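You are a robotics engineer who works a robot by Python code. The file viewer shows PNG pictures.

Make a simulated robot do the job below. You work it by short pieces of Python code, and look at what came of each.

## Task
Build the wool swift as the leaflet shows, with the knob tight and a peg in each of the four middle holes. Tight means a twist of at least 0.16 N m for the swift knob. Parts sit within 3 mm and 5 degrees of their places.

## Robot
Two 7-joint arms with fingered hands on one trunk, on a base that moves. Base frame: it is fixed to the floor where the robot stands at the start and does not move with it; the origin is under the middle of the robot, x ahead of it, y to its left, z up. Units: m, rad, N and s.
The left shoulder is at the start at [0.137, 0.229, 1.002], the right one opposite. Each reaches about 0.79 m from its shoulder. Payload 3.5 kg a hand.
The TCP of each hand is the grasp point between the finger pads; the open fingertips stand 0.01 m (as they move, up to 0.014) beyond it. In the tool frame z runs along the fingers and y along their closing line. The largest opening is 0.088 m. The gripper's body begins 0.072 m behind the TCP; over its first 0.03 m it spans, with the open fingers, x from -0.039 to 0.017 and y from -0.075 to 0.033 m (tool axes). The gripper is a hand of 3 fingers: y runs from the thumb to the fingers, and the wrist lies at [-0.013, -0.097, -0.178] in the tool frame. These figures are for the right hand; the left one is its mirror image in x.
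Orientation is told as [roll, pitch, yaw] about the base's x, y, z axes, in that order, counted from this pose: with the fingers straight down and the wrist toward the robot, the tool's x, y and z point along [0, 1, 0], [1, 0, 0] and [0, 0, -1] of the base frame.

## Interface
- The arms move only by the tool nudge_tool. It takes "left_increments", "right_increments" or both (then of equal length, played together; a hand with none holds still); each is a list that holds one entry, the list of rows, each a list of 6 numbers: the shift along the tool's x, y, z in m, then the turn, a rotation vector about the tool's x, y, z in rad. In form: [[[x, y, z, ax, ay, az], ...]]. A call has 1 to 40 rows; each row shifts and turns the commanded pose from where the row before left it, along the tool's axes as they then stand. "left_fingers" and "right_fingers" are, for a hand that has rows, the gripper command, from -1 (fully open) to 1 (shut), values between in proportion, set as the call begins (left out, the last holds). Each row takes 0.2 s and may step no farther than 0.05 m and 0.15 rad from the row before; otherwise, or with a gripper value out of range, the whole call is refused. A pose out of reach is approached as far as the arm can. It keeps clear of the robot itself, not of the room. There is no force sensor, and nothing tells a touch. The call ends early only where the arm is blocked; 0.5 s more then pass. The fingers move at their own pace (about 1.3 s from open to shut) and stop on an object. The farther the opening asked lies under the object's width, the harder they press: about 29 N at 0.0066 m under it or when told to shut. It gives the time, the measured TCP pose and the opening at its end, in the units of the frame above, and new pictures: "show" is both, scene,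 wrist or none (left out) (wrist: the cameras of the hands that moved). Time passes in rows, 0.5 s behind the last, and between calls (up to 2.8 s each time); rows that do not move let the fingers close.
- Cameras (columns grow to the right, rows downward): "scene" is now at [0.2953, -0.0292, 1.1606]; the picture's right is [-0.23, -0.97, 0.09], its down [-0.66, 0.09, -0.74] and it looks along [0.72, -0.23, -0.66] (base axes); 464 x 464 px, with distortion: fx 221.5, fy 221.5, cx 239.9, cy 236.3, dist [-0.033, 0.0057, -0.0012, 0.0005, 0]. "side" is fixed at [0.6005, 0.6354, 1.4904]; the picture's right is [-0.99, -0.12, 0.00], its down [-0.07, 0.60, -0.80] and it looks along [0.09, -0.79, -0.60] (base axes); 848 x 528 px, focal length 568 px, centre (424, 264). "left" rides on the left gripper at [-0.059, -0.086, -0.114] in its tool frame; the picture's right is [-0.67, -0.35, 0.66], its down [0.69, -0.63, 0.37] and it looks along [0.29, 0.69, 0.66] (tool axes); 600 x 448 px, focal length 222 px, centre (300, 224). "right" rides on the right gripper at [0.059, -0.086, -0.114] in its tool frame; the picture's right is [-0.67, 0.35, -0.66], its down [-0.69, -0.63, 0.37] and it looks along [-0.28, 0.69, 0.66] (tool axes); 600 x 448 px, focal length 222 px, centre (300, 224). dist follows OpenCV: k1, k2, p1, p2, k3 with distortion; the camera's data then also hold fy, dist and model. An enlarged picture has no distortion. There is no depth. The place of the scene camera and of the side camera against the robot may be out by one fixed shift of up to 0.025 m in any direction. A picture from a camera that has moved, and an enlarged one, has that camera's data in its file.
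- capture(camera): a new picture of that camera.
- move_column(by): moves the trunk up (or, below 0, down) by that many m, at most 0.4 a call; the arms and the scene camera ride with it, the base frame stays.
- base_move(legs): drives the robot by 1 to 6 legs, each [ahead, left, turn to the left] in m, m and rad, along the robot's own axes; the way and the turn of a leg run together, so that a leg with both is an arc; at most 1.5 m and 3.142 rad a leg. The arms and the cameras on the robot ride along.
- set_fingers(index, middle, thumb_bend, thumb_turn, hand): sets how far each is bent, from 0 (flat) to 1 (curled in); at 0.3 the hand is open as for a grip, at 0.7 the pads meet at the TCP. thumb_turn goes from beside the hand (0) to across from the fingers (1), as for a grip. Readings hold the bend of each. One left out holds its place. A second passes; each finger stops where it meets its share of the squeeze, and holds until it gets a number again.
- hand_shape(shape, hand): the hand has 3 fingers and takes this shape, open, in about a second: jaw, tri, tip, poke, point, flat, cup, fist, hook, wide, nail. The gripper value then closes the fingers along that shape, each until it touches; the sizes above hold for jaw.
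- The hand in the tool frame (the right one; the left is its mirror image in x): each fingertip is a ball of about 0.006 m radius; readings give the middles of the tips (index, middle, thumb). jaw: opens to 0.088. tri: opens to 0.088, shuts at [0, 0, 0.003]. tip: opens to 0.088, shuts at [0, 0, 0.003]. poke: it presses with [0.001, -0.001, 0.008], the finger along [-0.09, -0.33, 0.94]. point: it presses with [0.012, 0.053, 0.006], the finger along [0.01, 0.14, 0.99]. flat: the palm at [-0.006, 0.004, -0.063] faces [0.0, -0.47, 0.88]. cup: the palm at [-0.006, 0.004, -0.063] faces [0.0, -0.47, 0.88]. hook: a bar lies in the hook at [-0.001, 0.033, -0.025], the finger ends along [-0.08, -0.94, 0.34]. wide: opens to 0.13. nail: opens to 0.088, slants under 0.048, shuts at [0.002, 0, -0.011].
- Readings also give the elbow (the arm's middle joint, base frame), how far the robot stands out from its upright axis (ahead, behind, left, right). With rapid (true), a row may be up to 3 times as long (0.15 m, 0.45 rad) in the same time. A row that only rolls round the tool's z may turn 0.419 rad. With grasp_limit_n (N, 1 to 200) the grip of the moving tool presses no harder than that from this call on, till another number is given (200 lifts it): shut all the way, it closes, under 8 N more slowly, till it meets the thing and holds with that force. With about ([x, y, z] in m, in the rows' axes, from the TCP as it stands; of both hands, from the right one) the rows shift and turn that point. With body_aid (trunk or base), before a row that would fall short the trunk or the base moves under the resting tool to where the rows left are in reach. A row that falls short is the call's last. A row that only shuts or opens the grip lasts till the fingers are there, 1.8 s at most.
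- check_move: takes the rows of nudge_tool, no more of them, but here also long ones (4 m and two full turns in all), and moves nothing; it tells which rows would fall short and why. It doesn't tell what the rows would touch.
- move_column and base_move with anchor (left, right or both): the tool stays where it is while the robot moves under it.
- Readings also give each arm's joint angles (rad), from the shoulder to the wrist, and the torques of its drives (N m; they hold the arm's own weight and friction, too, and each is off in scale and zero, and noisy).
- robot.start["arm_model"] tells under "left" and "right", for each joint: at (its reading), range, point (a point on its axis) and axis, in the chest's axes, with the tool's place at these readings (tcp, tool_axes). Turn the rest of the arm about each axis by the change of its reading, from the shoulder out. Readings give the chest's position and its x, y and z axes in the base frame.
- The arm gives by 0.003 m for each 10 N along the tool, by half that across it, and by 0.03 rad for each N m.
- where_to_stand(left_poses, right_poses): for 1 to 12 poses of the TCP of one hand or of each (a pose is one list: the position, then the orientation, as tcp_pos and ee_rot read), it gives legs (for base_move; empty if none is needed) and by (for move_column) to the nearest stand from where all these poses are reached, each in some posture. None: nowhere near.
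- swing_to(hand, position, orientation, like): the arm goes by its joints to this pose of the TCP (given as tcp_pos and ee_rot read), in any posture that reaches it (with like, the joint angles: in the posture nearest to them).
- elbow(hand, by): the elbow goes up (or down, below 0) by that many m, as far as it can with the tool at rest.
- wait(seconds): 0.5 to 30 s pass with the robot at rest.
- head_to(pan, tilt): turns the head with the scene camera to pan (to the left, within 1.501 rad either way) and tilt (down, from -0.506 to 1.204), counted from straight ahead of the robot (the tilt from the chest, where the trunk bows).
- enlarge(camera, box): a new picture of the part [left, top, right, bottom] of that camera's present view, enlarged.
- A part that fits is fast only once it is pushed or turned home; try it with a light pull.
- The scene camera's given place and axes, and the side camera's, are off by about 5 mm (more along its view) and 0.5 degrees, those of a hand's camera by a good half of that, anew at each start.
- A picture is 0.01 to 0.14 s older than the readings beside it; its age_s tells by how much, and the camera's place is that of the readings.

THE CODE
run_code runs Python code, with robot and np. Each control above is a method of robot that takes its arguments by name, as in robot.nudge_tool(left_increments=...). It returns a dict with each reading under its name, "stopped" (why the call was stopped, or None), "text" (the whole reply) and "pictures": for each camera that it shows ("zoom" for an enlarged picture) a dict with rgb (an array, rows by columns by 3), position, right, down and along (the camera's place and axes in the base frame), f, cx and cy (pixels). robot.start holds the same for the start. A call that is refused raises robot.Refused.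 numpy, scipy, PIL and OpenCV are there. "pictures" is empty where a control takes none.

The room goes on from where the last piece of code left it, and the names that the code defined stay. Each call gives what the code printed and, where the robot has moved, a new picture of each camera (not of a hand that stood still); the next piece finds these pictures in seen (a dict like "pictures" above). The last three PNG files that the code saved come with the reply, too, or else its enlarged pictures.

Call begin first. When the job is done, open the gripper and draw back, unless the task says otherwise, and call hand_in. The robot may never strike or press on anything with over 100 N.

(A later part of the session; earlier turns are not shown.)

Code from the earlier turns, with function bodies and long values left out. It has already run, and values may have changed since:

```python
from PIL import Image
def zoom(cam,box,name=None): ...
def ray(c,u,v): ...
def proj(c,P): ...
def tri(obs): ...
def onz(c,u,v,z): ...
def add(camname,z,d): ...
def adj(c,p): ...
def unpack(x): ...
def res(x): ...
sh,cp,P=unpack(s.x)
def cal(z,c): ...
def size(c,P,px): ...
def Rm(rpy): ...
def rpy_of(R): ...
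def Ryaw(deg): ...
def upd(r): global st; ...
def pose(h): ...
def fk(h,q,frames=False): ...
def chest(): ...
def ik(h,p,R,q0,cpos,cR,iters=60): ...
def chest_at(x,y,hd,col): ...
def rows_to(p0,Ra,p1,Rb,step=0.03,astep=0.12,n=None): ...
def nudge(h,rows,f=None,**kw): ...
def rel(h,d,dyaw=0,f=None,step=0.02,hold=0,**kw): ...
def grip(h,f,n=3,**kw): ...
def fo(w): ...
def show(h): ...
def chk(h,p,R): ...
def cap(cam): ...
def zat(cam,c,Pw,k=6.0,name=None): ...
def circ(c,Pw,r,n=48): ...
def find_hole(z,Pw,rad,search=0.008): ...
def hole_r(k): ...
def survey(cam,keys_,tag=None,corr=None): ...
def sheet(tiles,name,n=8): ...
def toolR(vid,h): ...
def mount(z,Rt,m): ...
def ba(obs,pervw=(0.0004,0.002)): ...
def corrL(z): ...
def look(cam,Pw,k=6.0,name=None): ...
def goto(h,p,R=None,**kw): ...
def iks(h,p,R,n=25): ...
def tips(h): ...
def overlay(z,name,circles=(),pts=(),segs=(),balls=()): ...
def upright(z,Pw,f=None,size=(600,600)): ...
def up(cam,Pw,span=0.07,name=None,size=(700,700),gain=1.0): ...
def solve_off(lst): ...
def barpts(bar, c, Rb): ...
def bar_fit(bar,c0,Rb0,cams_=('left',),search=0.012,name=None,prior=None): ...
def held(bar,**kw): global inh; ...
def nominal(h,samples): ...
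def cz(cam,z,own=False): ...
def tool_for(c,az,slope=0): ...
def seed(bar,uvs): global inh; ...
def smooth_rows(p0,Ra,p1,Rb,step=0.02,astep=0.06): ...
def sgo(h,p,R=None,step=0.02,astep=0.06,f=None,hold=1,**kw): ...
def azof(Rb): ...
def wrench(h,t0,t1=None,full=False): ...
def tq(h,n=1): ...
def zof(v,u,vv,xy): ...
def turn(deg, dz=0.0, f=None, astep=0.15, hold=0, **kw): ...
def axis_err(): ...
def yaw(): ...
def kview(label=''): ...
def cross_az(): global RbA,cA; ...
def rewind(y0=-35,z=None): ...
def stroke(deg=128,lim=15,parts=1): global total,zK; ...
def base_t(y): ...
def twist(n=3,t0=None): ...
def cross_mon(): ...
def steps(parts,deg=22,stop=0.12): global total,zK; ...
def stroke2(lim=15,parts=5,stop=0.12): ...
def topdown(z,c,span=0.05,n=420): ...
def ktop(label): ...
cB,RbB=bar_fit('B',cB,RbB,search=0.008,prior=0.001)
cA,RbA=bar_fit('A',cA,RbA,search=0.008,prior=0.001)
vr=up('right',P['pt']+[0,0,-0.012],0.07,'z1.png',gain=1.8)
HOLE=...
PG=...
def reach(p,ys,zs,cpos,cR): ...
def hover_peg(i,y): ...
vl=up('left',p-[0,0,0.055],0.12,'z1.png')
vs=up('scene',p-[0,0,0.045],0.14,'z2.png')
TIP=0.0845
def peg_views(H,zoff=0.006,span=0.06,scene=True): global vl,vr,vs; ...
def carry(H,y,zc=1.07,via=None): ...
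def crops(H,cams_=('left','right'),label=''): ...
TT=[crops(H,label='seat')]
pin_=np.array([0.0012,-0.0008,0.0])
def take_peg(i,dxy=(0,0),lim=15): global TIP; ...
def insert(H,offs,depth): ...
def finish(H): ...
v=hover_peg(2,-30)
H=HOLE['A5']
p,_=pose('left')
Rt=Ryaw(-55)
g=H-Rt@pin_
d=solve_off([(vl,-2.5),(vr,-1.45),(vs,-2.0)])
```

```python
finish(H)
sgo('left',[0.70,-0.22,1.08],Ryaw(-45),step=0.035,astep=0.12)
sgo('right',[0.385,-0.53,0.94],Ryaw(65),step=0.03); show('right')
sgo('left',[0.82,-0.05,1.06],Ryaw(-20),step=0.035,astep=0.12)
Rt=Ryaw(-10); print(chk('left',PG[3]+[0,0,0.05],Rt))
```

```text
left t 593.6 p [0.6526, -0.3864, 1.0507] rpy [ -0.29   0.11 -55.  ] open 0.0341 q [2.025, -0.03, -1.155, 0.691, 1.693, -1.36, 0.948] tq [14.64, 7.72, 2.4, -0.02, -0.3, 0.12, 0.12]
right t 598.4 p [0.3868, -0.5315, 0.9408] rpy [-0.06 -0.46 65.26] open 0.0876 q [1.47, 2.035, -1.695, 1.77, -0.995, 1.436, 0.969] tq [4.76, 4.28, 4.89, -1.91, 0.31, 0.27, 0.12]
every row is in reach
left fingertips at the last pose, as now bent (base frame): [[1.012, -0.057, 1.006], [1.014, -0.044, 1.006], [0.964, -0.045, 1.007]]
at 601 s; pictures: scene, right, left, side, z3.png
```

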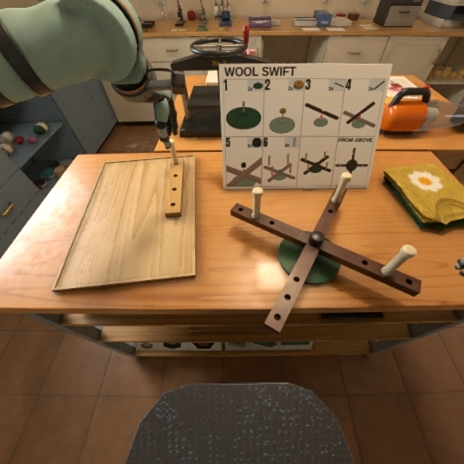

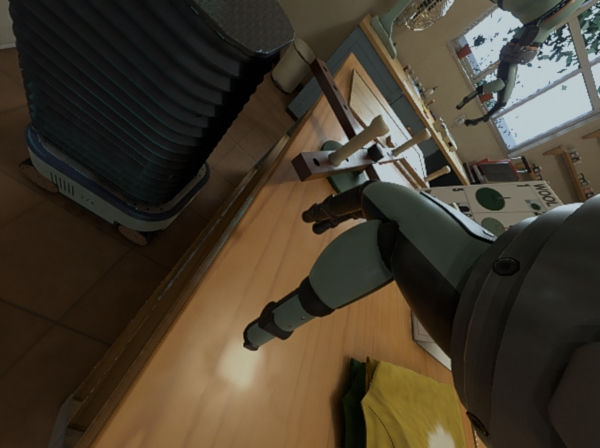

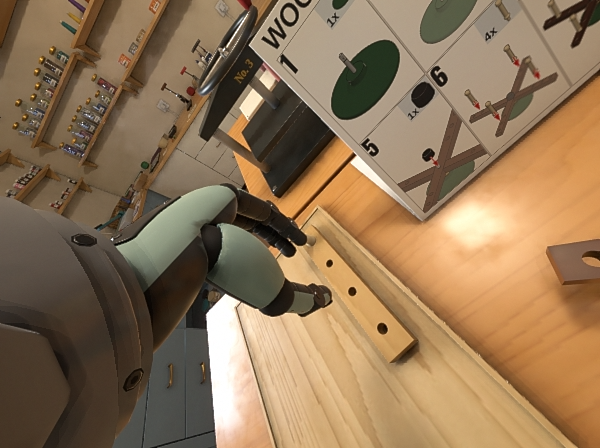

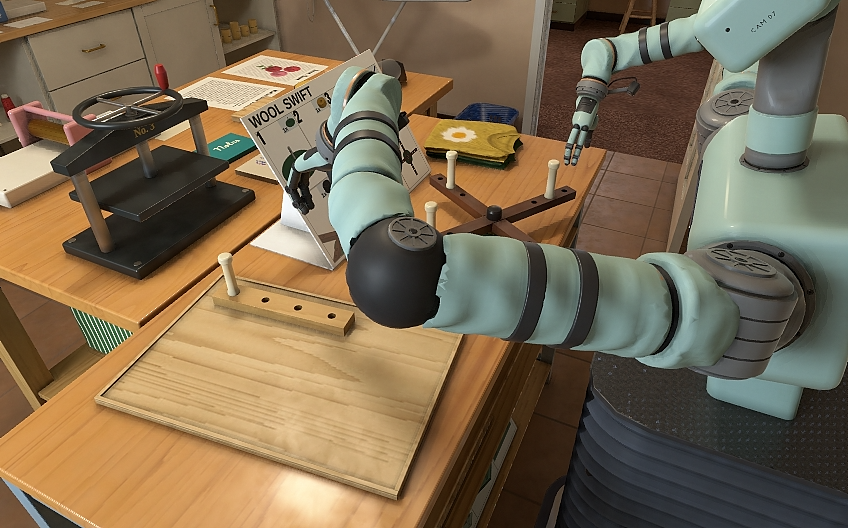

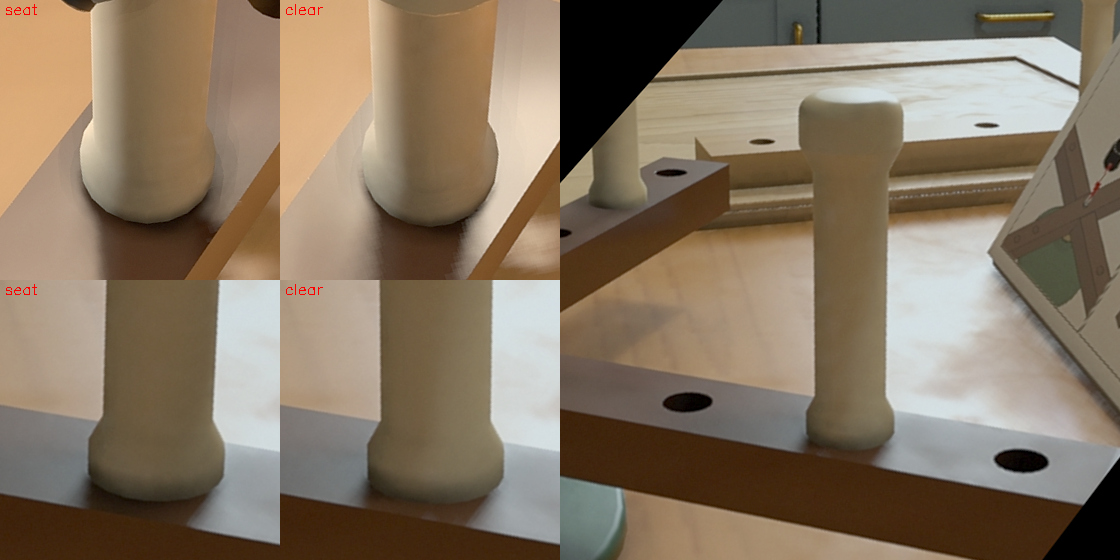

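```python
Rt=Ryaw(-10); g=PG[3]-Rt@pin_
sgo('left',[g[0],g[1],1.0],Rt,step=0.03,astep=0.1)
sgo('left',[g[0],g[1],0.982],Rt,step=0.012,hold=2); show('left')
v=up('left',PG[3]-[0,0,0.01],0.07,gain=1.2); overlay(v,'z1.png',circles=[(PG[3],0.008),(PG[3]-[0,0,0.008],0.0105)],balls=tips('left'))
vs=up('side',PG[3]-[0,0,0.0],0.1,'z2.png')
```

```text
left t 604.7 p [0.9906, -0.0493, 0.9819] rpy [ -0.11   0.   -10.08] open 0.0341 q [1.709, 0.513, -1.185, 0.503, 1.527, -1.251, 0.908] tq [18.49, 5.86, 2.01, 0.62, -0.14, 0.13, 0.17]
at 605 s; pictures: scene, left, side, z1.png, z2.png
```

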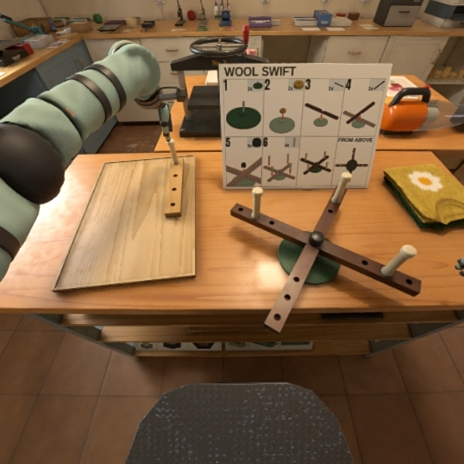

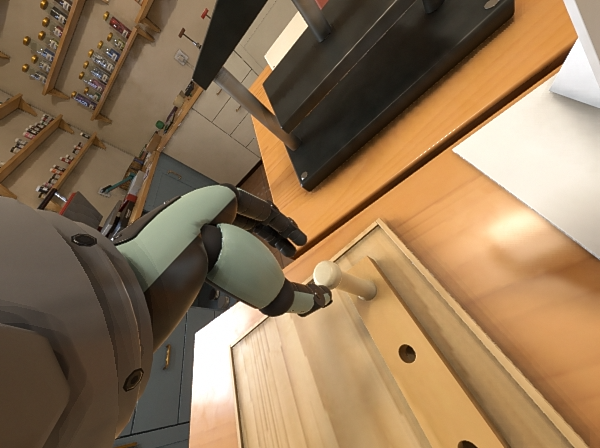

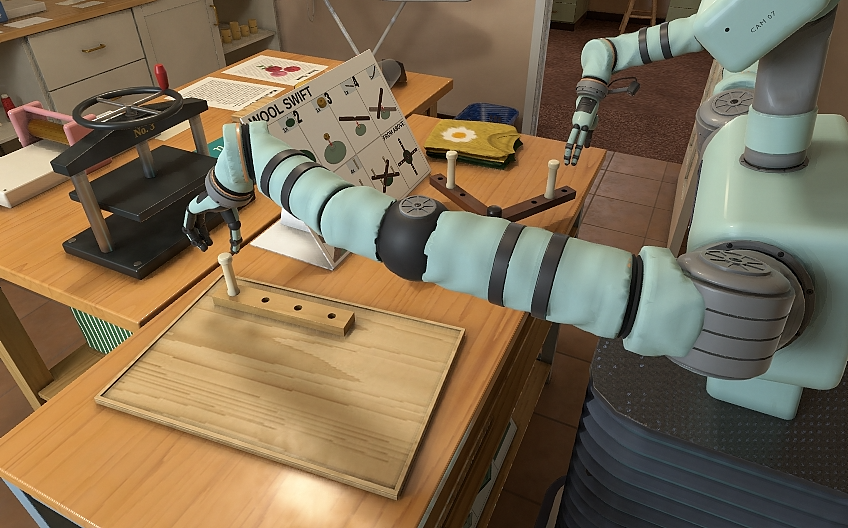

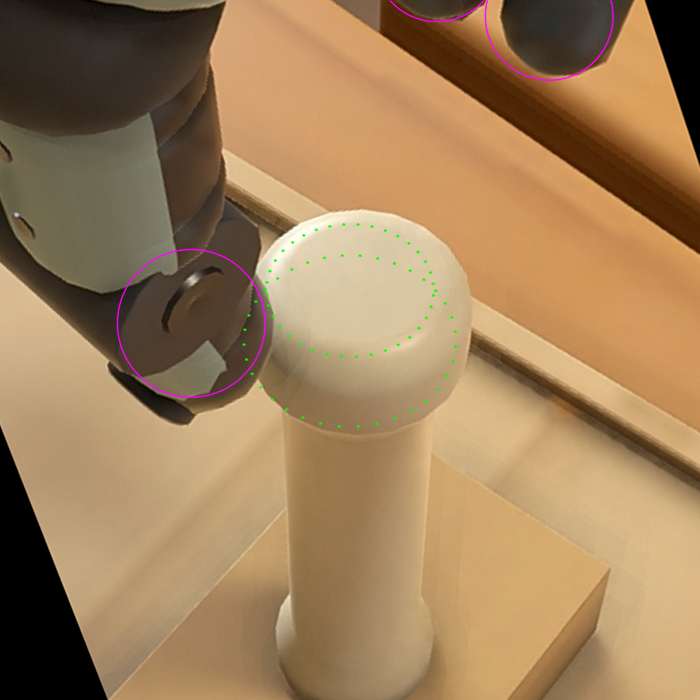

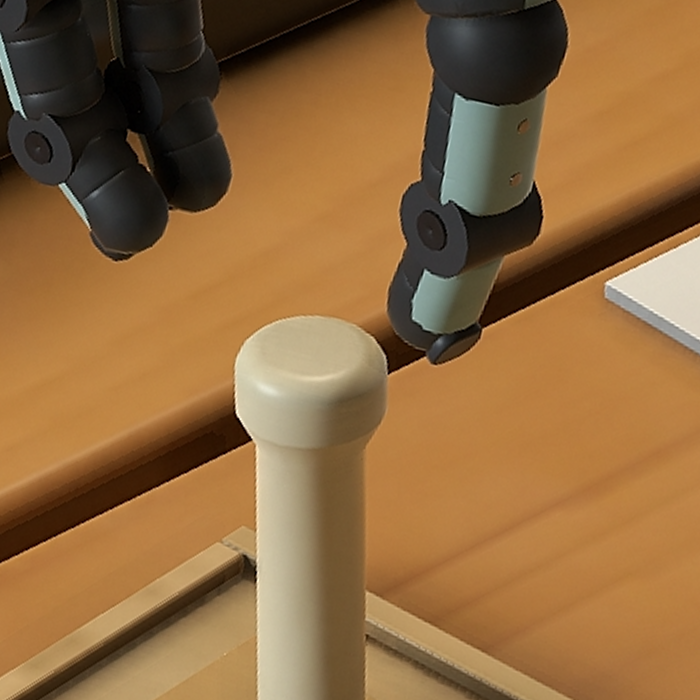

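```python
take_peg(3,dxy=(v['right'][:2]*0.001))
H=HOLE['A2']
sgo('left',[0.92,-0.02,1.03],Ryaw(-15),step=0.025)
sgo('left',[0.66,-0.04,1.06],Ryaw(-70),step=0.03,astep=0.1)
Rt=Ryaw(-105); g=H-Rt@pin_
sgo('left',[g[0],g[1],1.05],Rt,step=0.025,astep=0.1)
sgo('left',[g[0],g[1],H[2]+TIP+0.008],Rt,step=0.012,hold=2); show('left'); peg_views(H)
```

```text
left t 607.5 p [0.9897, -0.0516, 0.9576] rpy [ -0.11   0.   -10.08] open 0.0341 q [1.67, 0.503, -1.192, 0.513, 1.494, -1.208, 0.92] tq [18.11, 5.67, 2.1, 0.64, -0.15, 0.12, 0.11]
TIP 0.0895
0.0137 [[-0.005, 0.012, 0.0033], [0.0086, 0.0123, 0.0044], [-0.0003, -0.0146, 0.0021]]
F [ 0.  -0.   0.2]
lift [ 0.989  -0.0511  0.9618] [-0.3 -0.   0.4]
lift [ 0.9902 -0.0505  0.9659] [ 0.3 -0.1 -0.2]
lift [ 0.9899 -0.0501  0.9729] [ 0.1 -0.1 -0.1]
left t 614.9 p [0.9897, -0.0504, 0.9943] rpy [ -0.11   0.   -10.08] open 0.0133 q [1.724, 0.51, -1.157, 0.492, 1.522, -1.279, 0.906] tq [18.68, 4.97, 1.77, 0.52, -0.17, 0.15, 0.12]
left t 625.5 p [0.4763, -0.1661, 1.0196] rpy [   0.06    0.06 -105.08] open 0.014 q [1.723, 0.644, -1.103, 2.154, 1.833, -1.274, 0.777] tq [12.88, 3.2, 4.57, -0.67, -0.2, 0.14, 0.14]
at 626 s; pictures: scene, left, side, z1.png, z2.png, z3.png
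```

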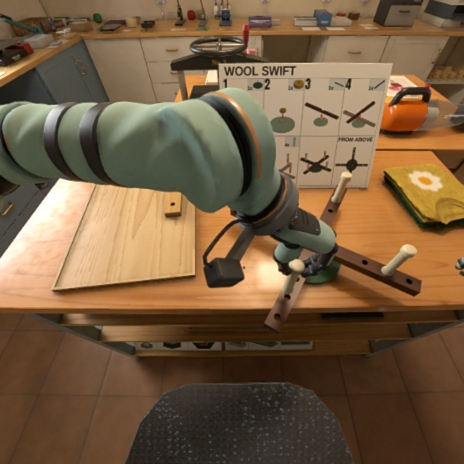

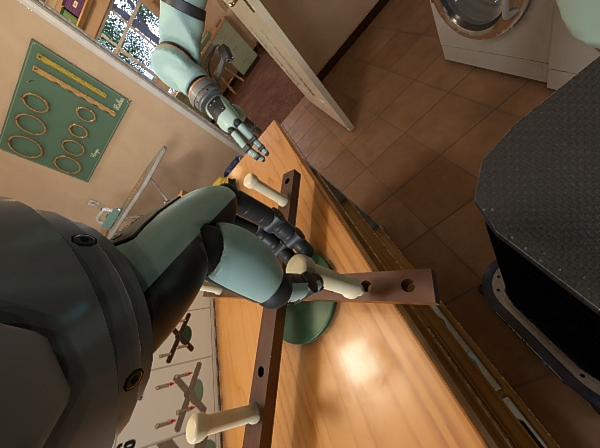

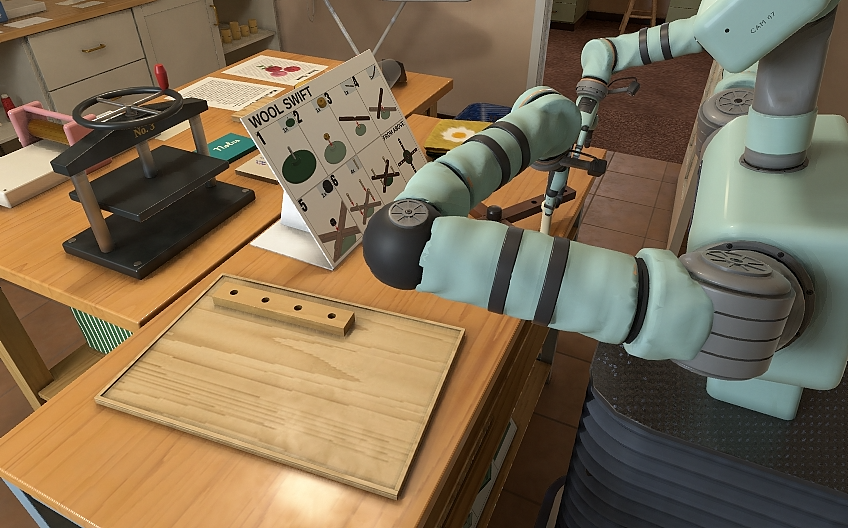

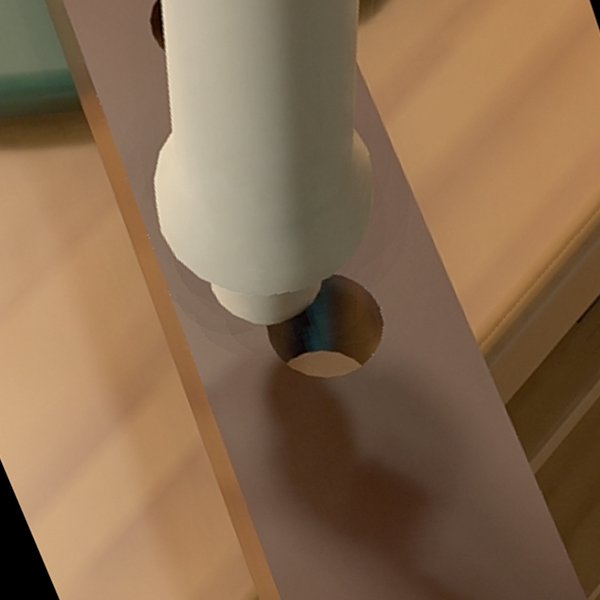

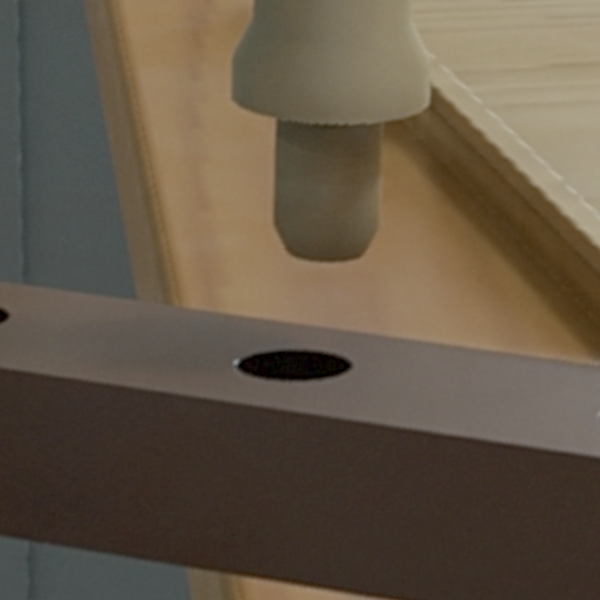

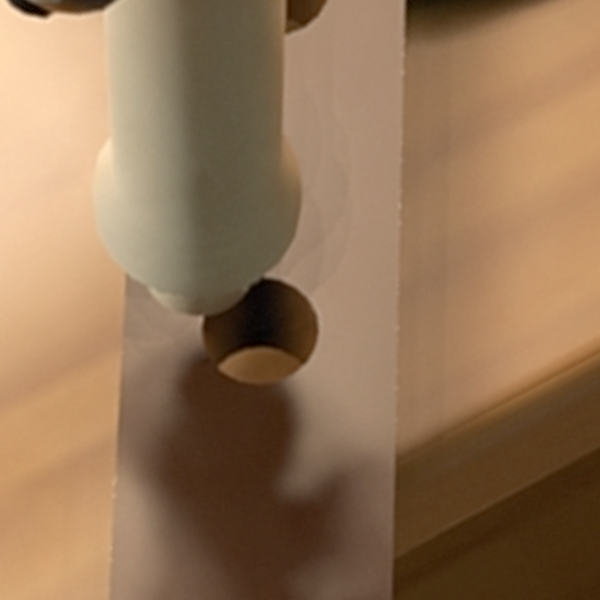

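```python
d=solve_off([(vl,-5.8),(vr,3.2),(vs,-6.0)])
rel('left',-d+[0,0,-0.0078],step=0.002,hold=2); t0=tq('left',2); show('left'); peg_views(H)
```

```text
offset mm [4.9612 3.4009] res [-0.0337 -0.0132  0.0259]
left t 627.5 p [0.4725, -0.1693, 1.0109] rpy [   0.06    0.06 -105.08] open 0.0145 q [1.716, 0.621, -1.121, 2.155, 1.796, -1.267, 0.798] tq [12.2, 3.94, 4.76, -0.5, -0.15, 0.15, 0.13]
at 628 s; pictures: scene, left, side, z1.png, z2.png, z3.png
```

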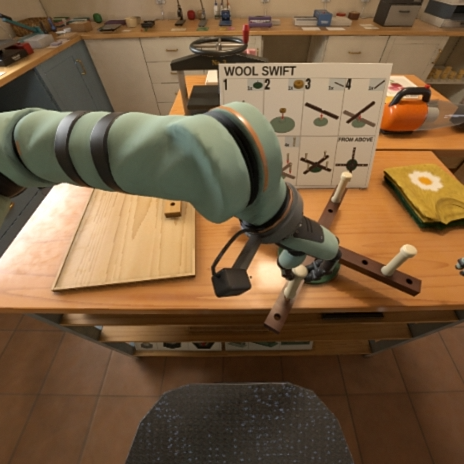

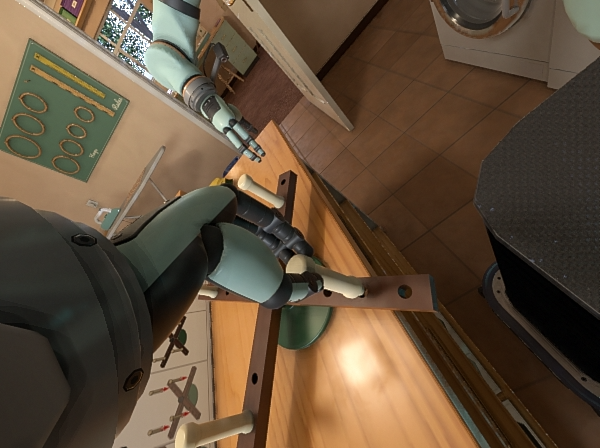

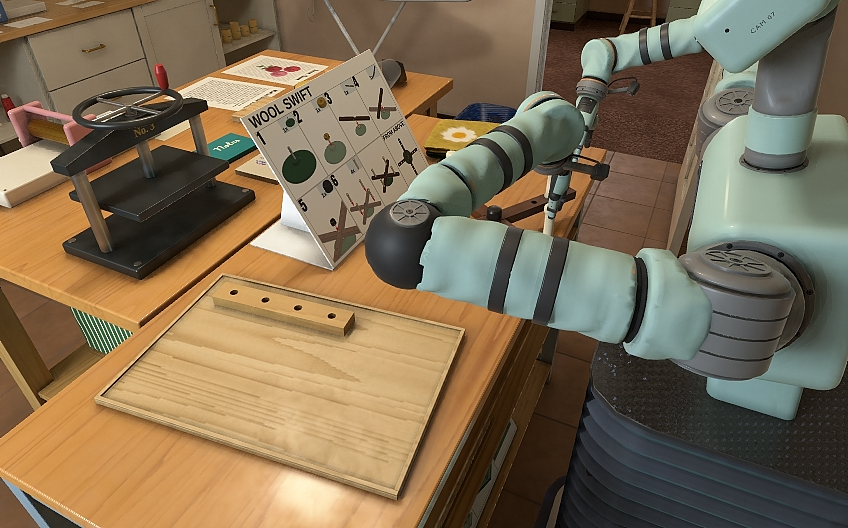

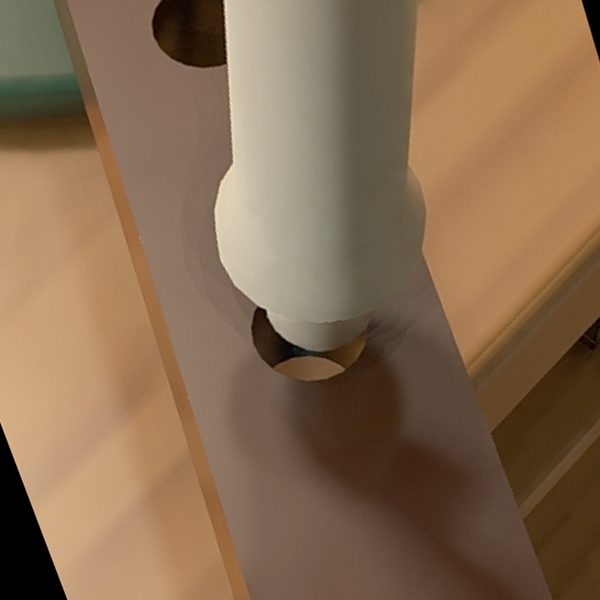

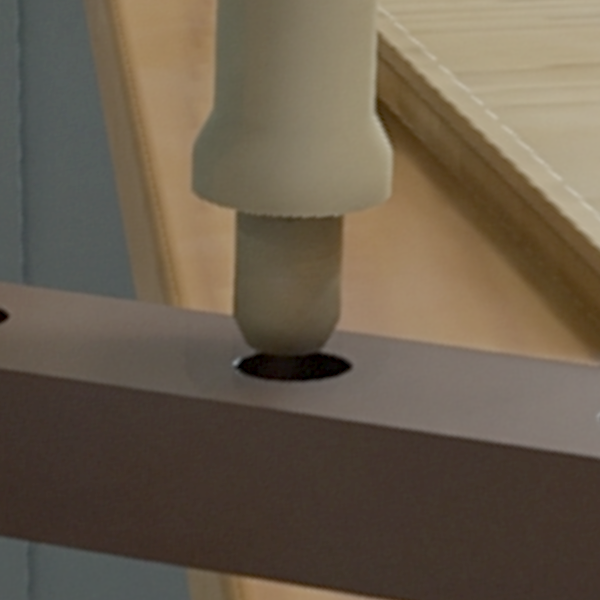

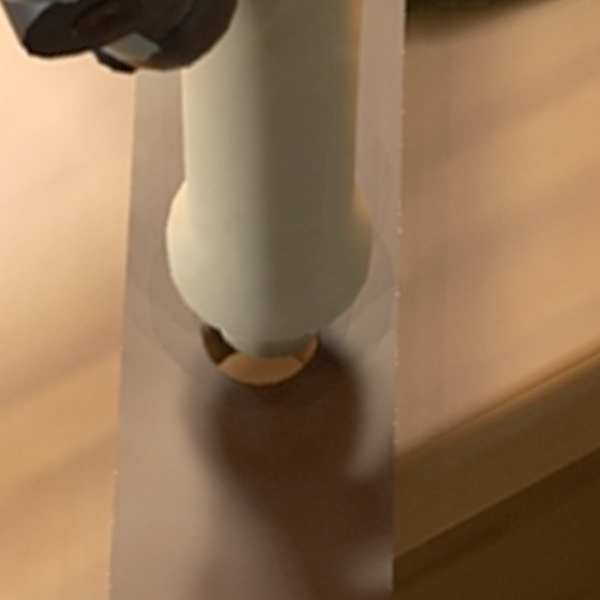

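```python
insert(H,[(vl,1.0),(vr,-0.75),(vs,0.85)],0.0178)
```

```text
offset mm [-0.9418 -0.2541] res [-0.0333 -0.0116  0.0267]
0.003 [ 0.4729 -0.1679  1.0078] [0.4 0.6 1.2]
0.006 [ 0.4739 -0.168   1.0046] [0.2 1.1 1.6]
0.01 [ 0.4717 -0.169   1.0012] [0.2 0.4 0.8]
0.014 [ 0.4732 -0.1683  0.9982] [0.1 1.  1.5]
0.0178 [ 0.4741 -0.1695  0.9929] [0.1 0.4 0.9]
at 632 s; pictures: scene, left, side, z1.png
```

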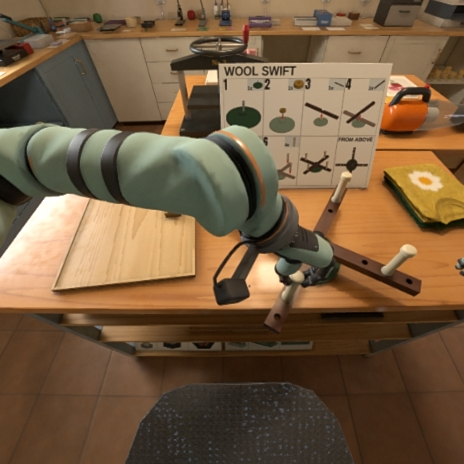

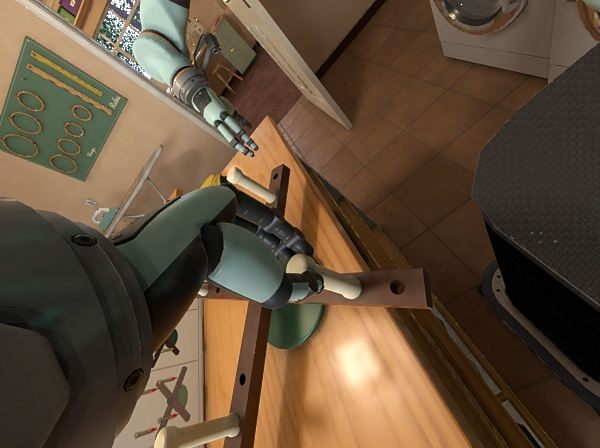

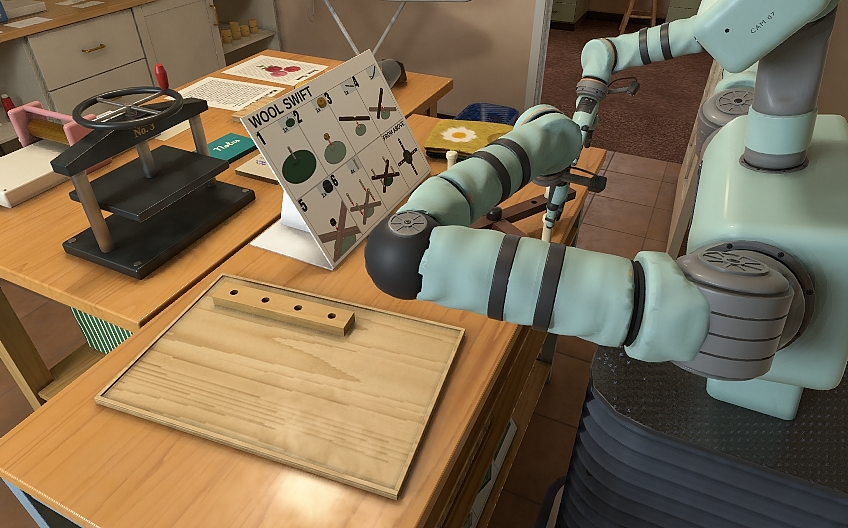

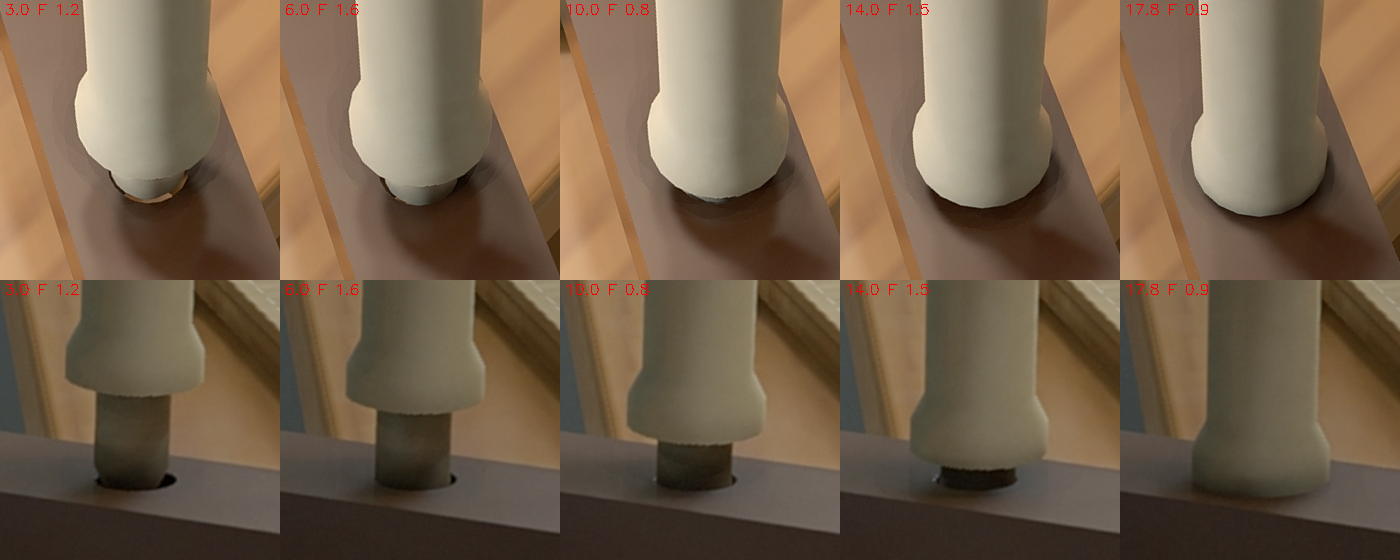

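```python
kref=TT[-1] if False else None
finish(H)
sgo('left',[0.57,-0.24,1.07],Ryaw(-128),step=0.025,astep=0.1)
sgo('left',[0.565,-0.275,1.03],Ryaw(-128),step=0.015,hold=2); show('left')
im=ktop('final'); Image.fromarray(im).save('z1.png')
cB,RbB=bar_fit('B',cB,RbB,search=0.012,prior=0.001); cA,RbA=bar_fit('A',cA,RbA,search=0.012,prior=0.001)
v=up('left',P['pt']+[0,0,-0.01],0.08,'z2.png',gain=1.5)
```

```text
left t 637.0 p [0.4725, -0.1686, 1.0532] rpy [   0.06    0.06 -105.08] open 0.0361 q [1.798, 0.644, -1.056, 2.119, 1.936, -1.307, 0.785] tq [11.67, 3.24, 4.65, -0.94, -0.19, 0.15, 0.15]
left t 640.6 p [0.5651, -0.274, 1.0301] rpy [   0.17    0.11 -128.11] open 0.0361 q [1.73, 0.288, -0.99, 1.299, 2.264, -1.539, -0.124] tq [15.0, 4.27, 4.63, 0.78, 0.05, 0.23, 0.11]
bar B c [ 0.5658 -0.2756  0.9211] az 39.90 slope -0.40 res [('l1', [-0.0, -0.0]), ('l3', [0.0, 0.0])]
bar A c [ 0.5659 -0.2749  0.9222] az -50.70 slope 0.03 res [('l4', [0.0, -0.0])]
at 641 s; pictures: scene, left, side, z3.png, z1.png, z2.png
```

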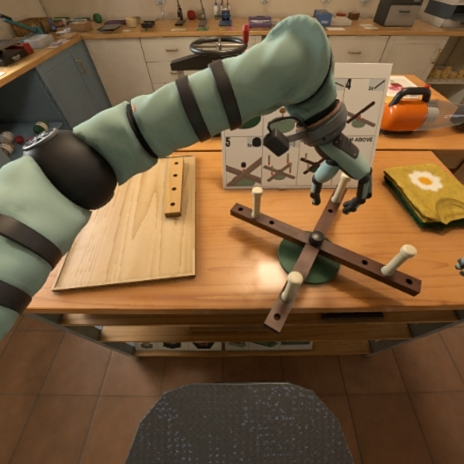

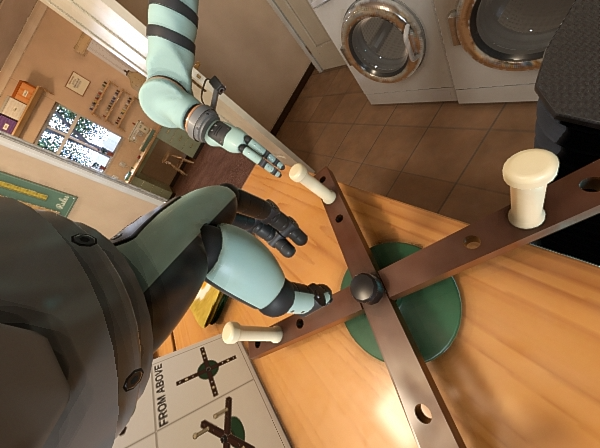

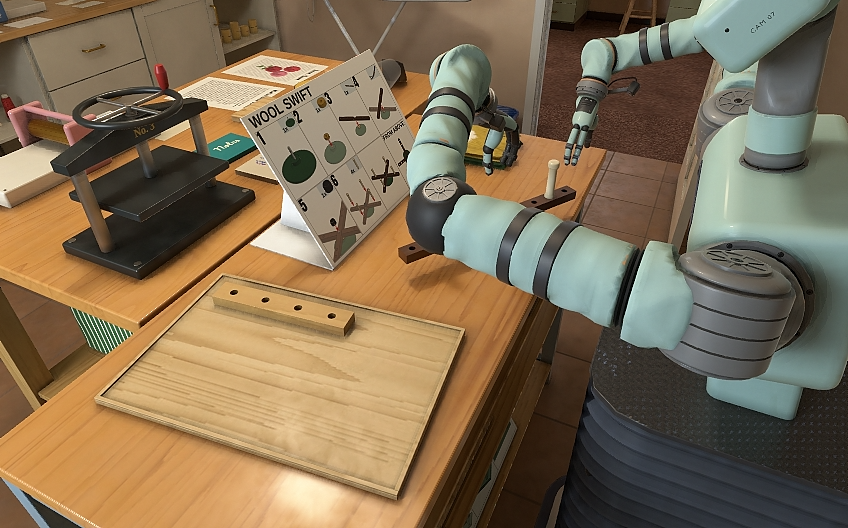

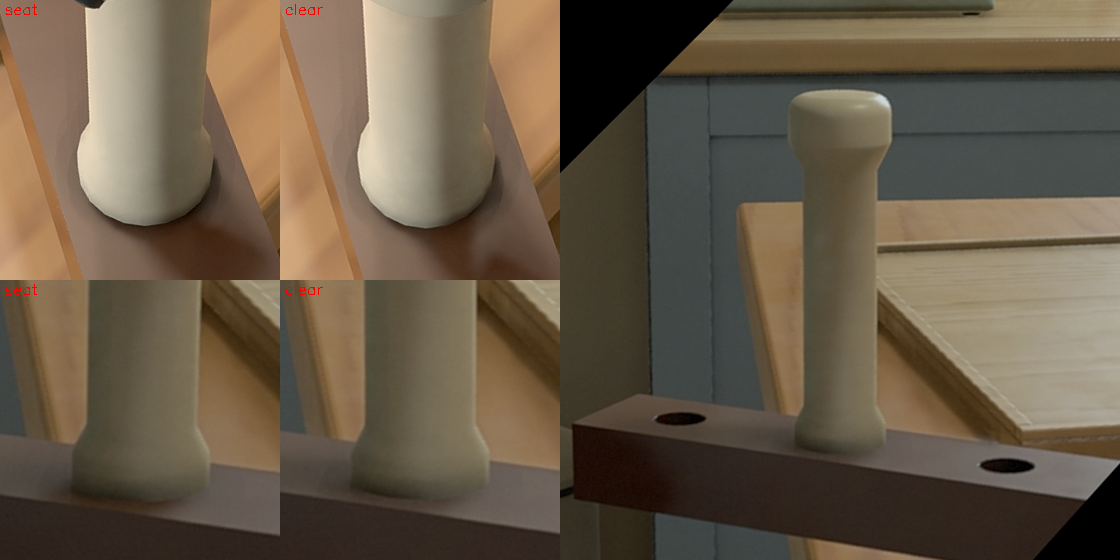

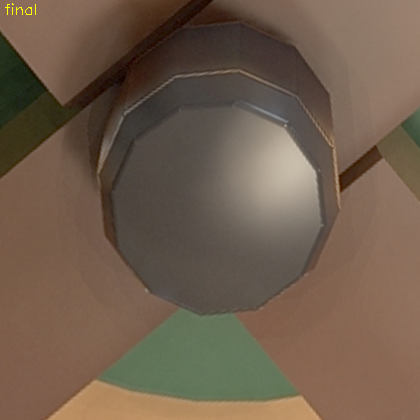

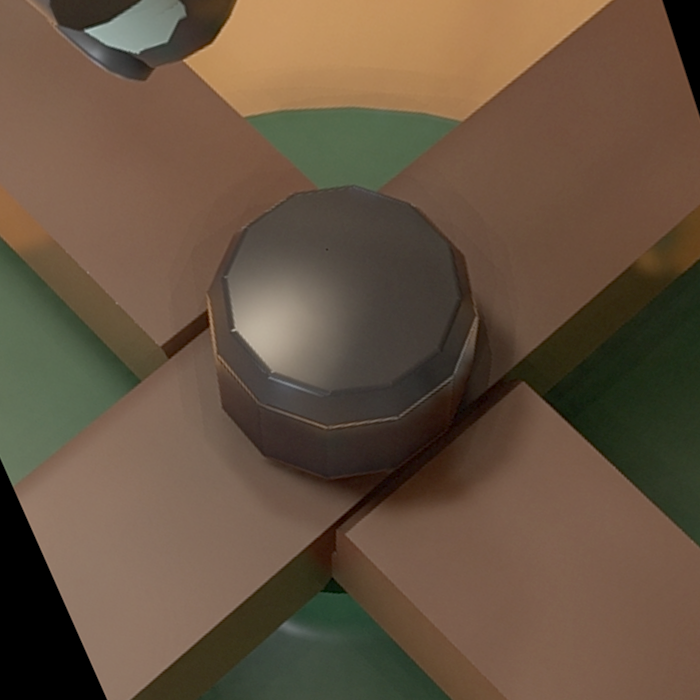

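```python
sgo('left',[0.57,-0.26,1.12],Ryaw(-115),step=0.025,astep=0.1)
sgo('left',[0.62,0.16,1.15],Ryaw(-50),step=0.04,astep=0.12,f=-1); show('left')
vA=up('right',P['pt']+[0,0,-0.005],0.12,'z1.png',gain=1.6)
sgo('right',[0.37,-0.58,1.12],Ryaw(65),step=0.03,f=-1); show('right')
upd(robot.wait(seconds=3))
z=zoom('side',[385,135,595,290],'z2.png')
z=zoom('scene',[220,160,430,345],'z3.png')
```

```text
left t 646.2 p [0.6196, 0.1607, 1.1497] rpy [ -0.11   0.   -50.13] open 0.088 q [1.669, 2.049, -0.848, 2.328, 2.515, -1.407, 0.688] tq [4.47, 1.48, 3.05, -3.47, -0.08, 0.08, 0.16]
right t 648.4 p [0.369, -0.5781, 1.1206] rpy [-0.06  0.11 64.97] open 0.0876 q [1.618, 2.033, -1.316, 1.401, -1.447, 2.274, 0.785] tq [4.75, 2.37, 4.82, -1.5, 0.35, 0.16, 0.13]
at 651 s; pictures: scene, right, left, side, z1.png, z2.png, z3.png
```

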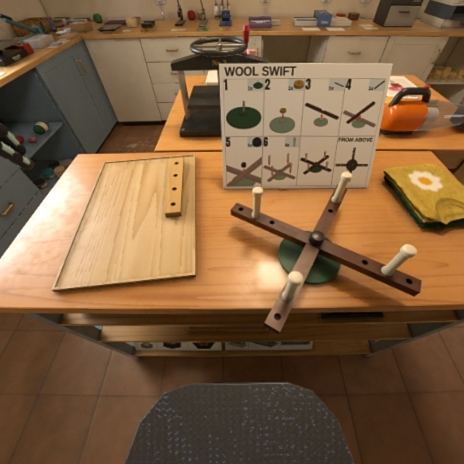

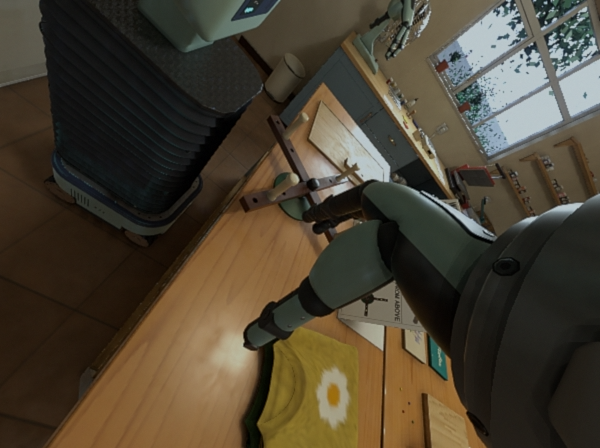

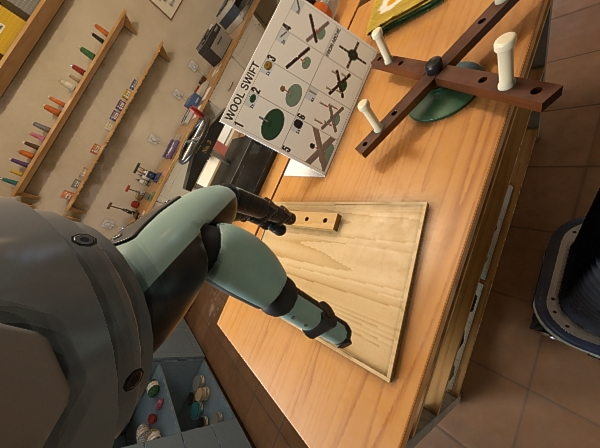

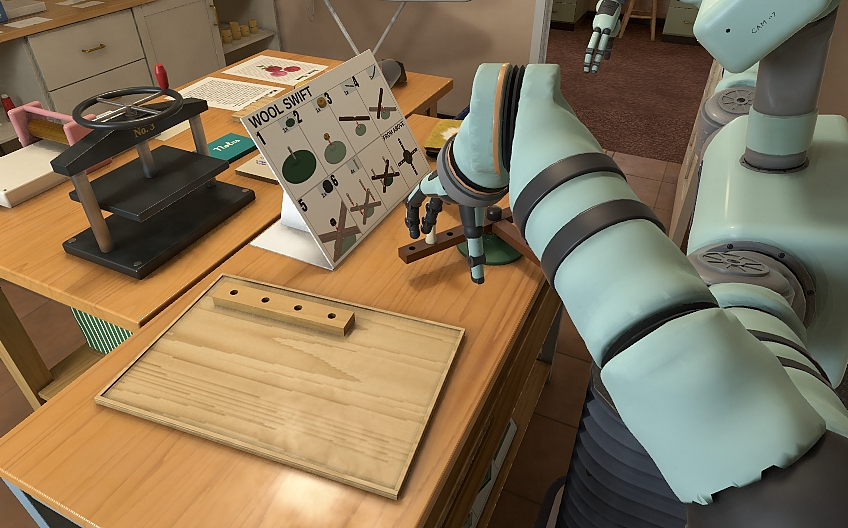

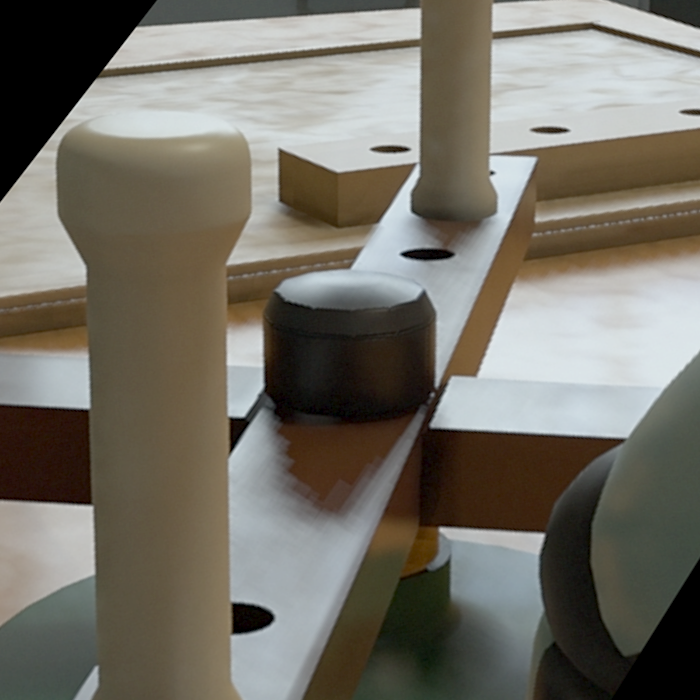

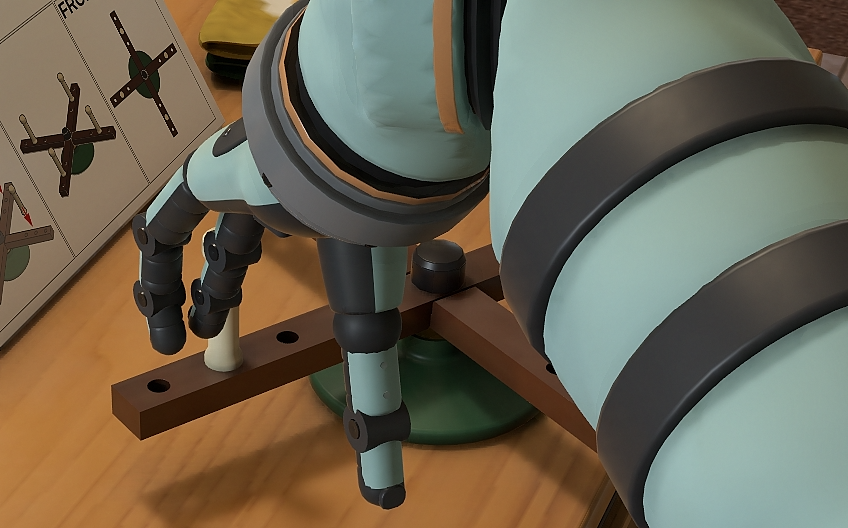

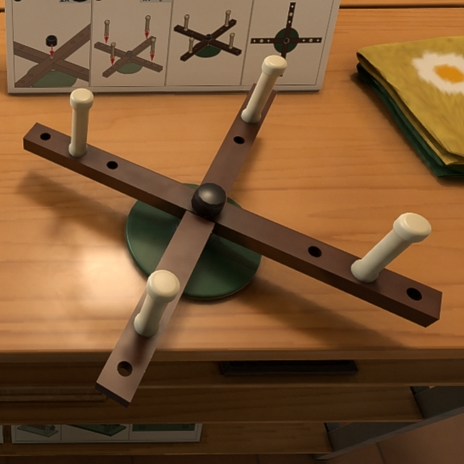

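Request:
hand_in()

```text
Handed in.
```

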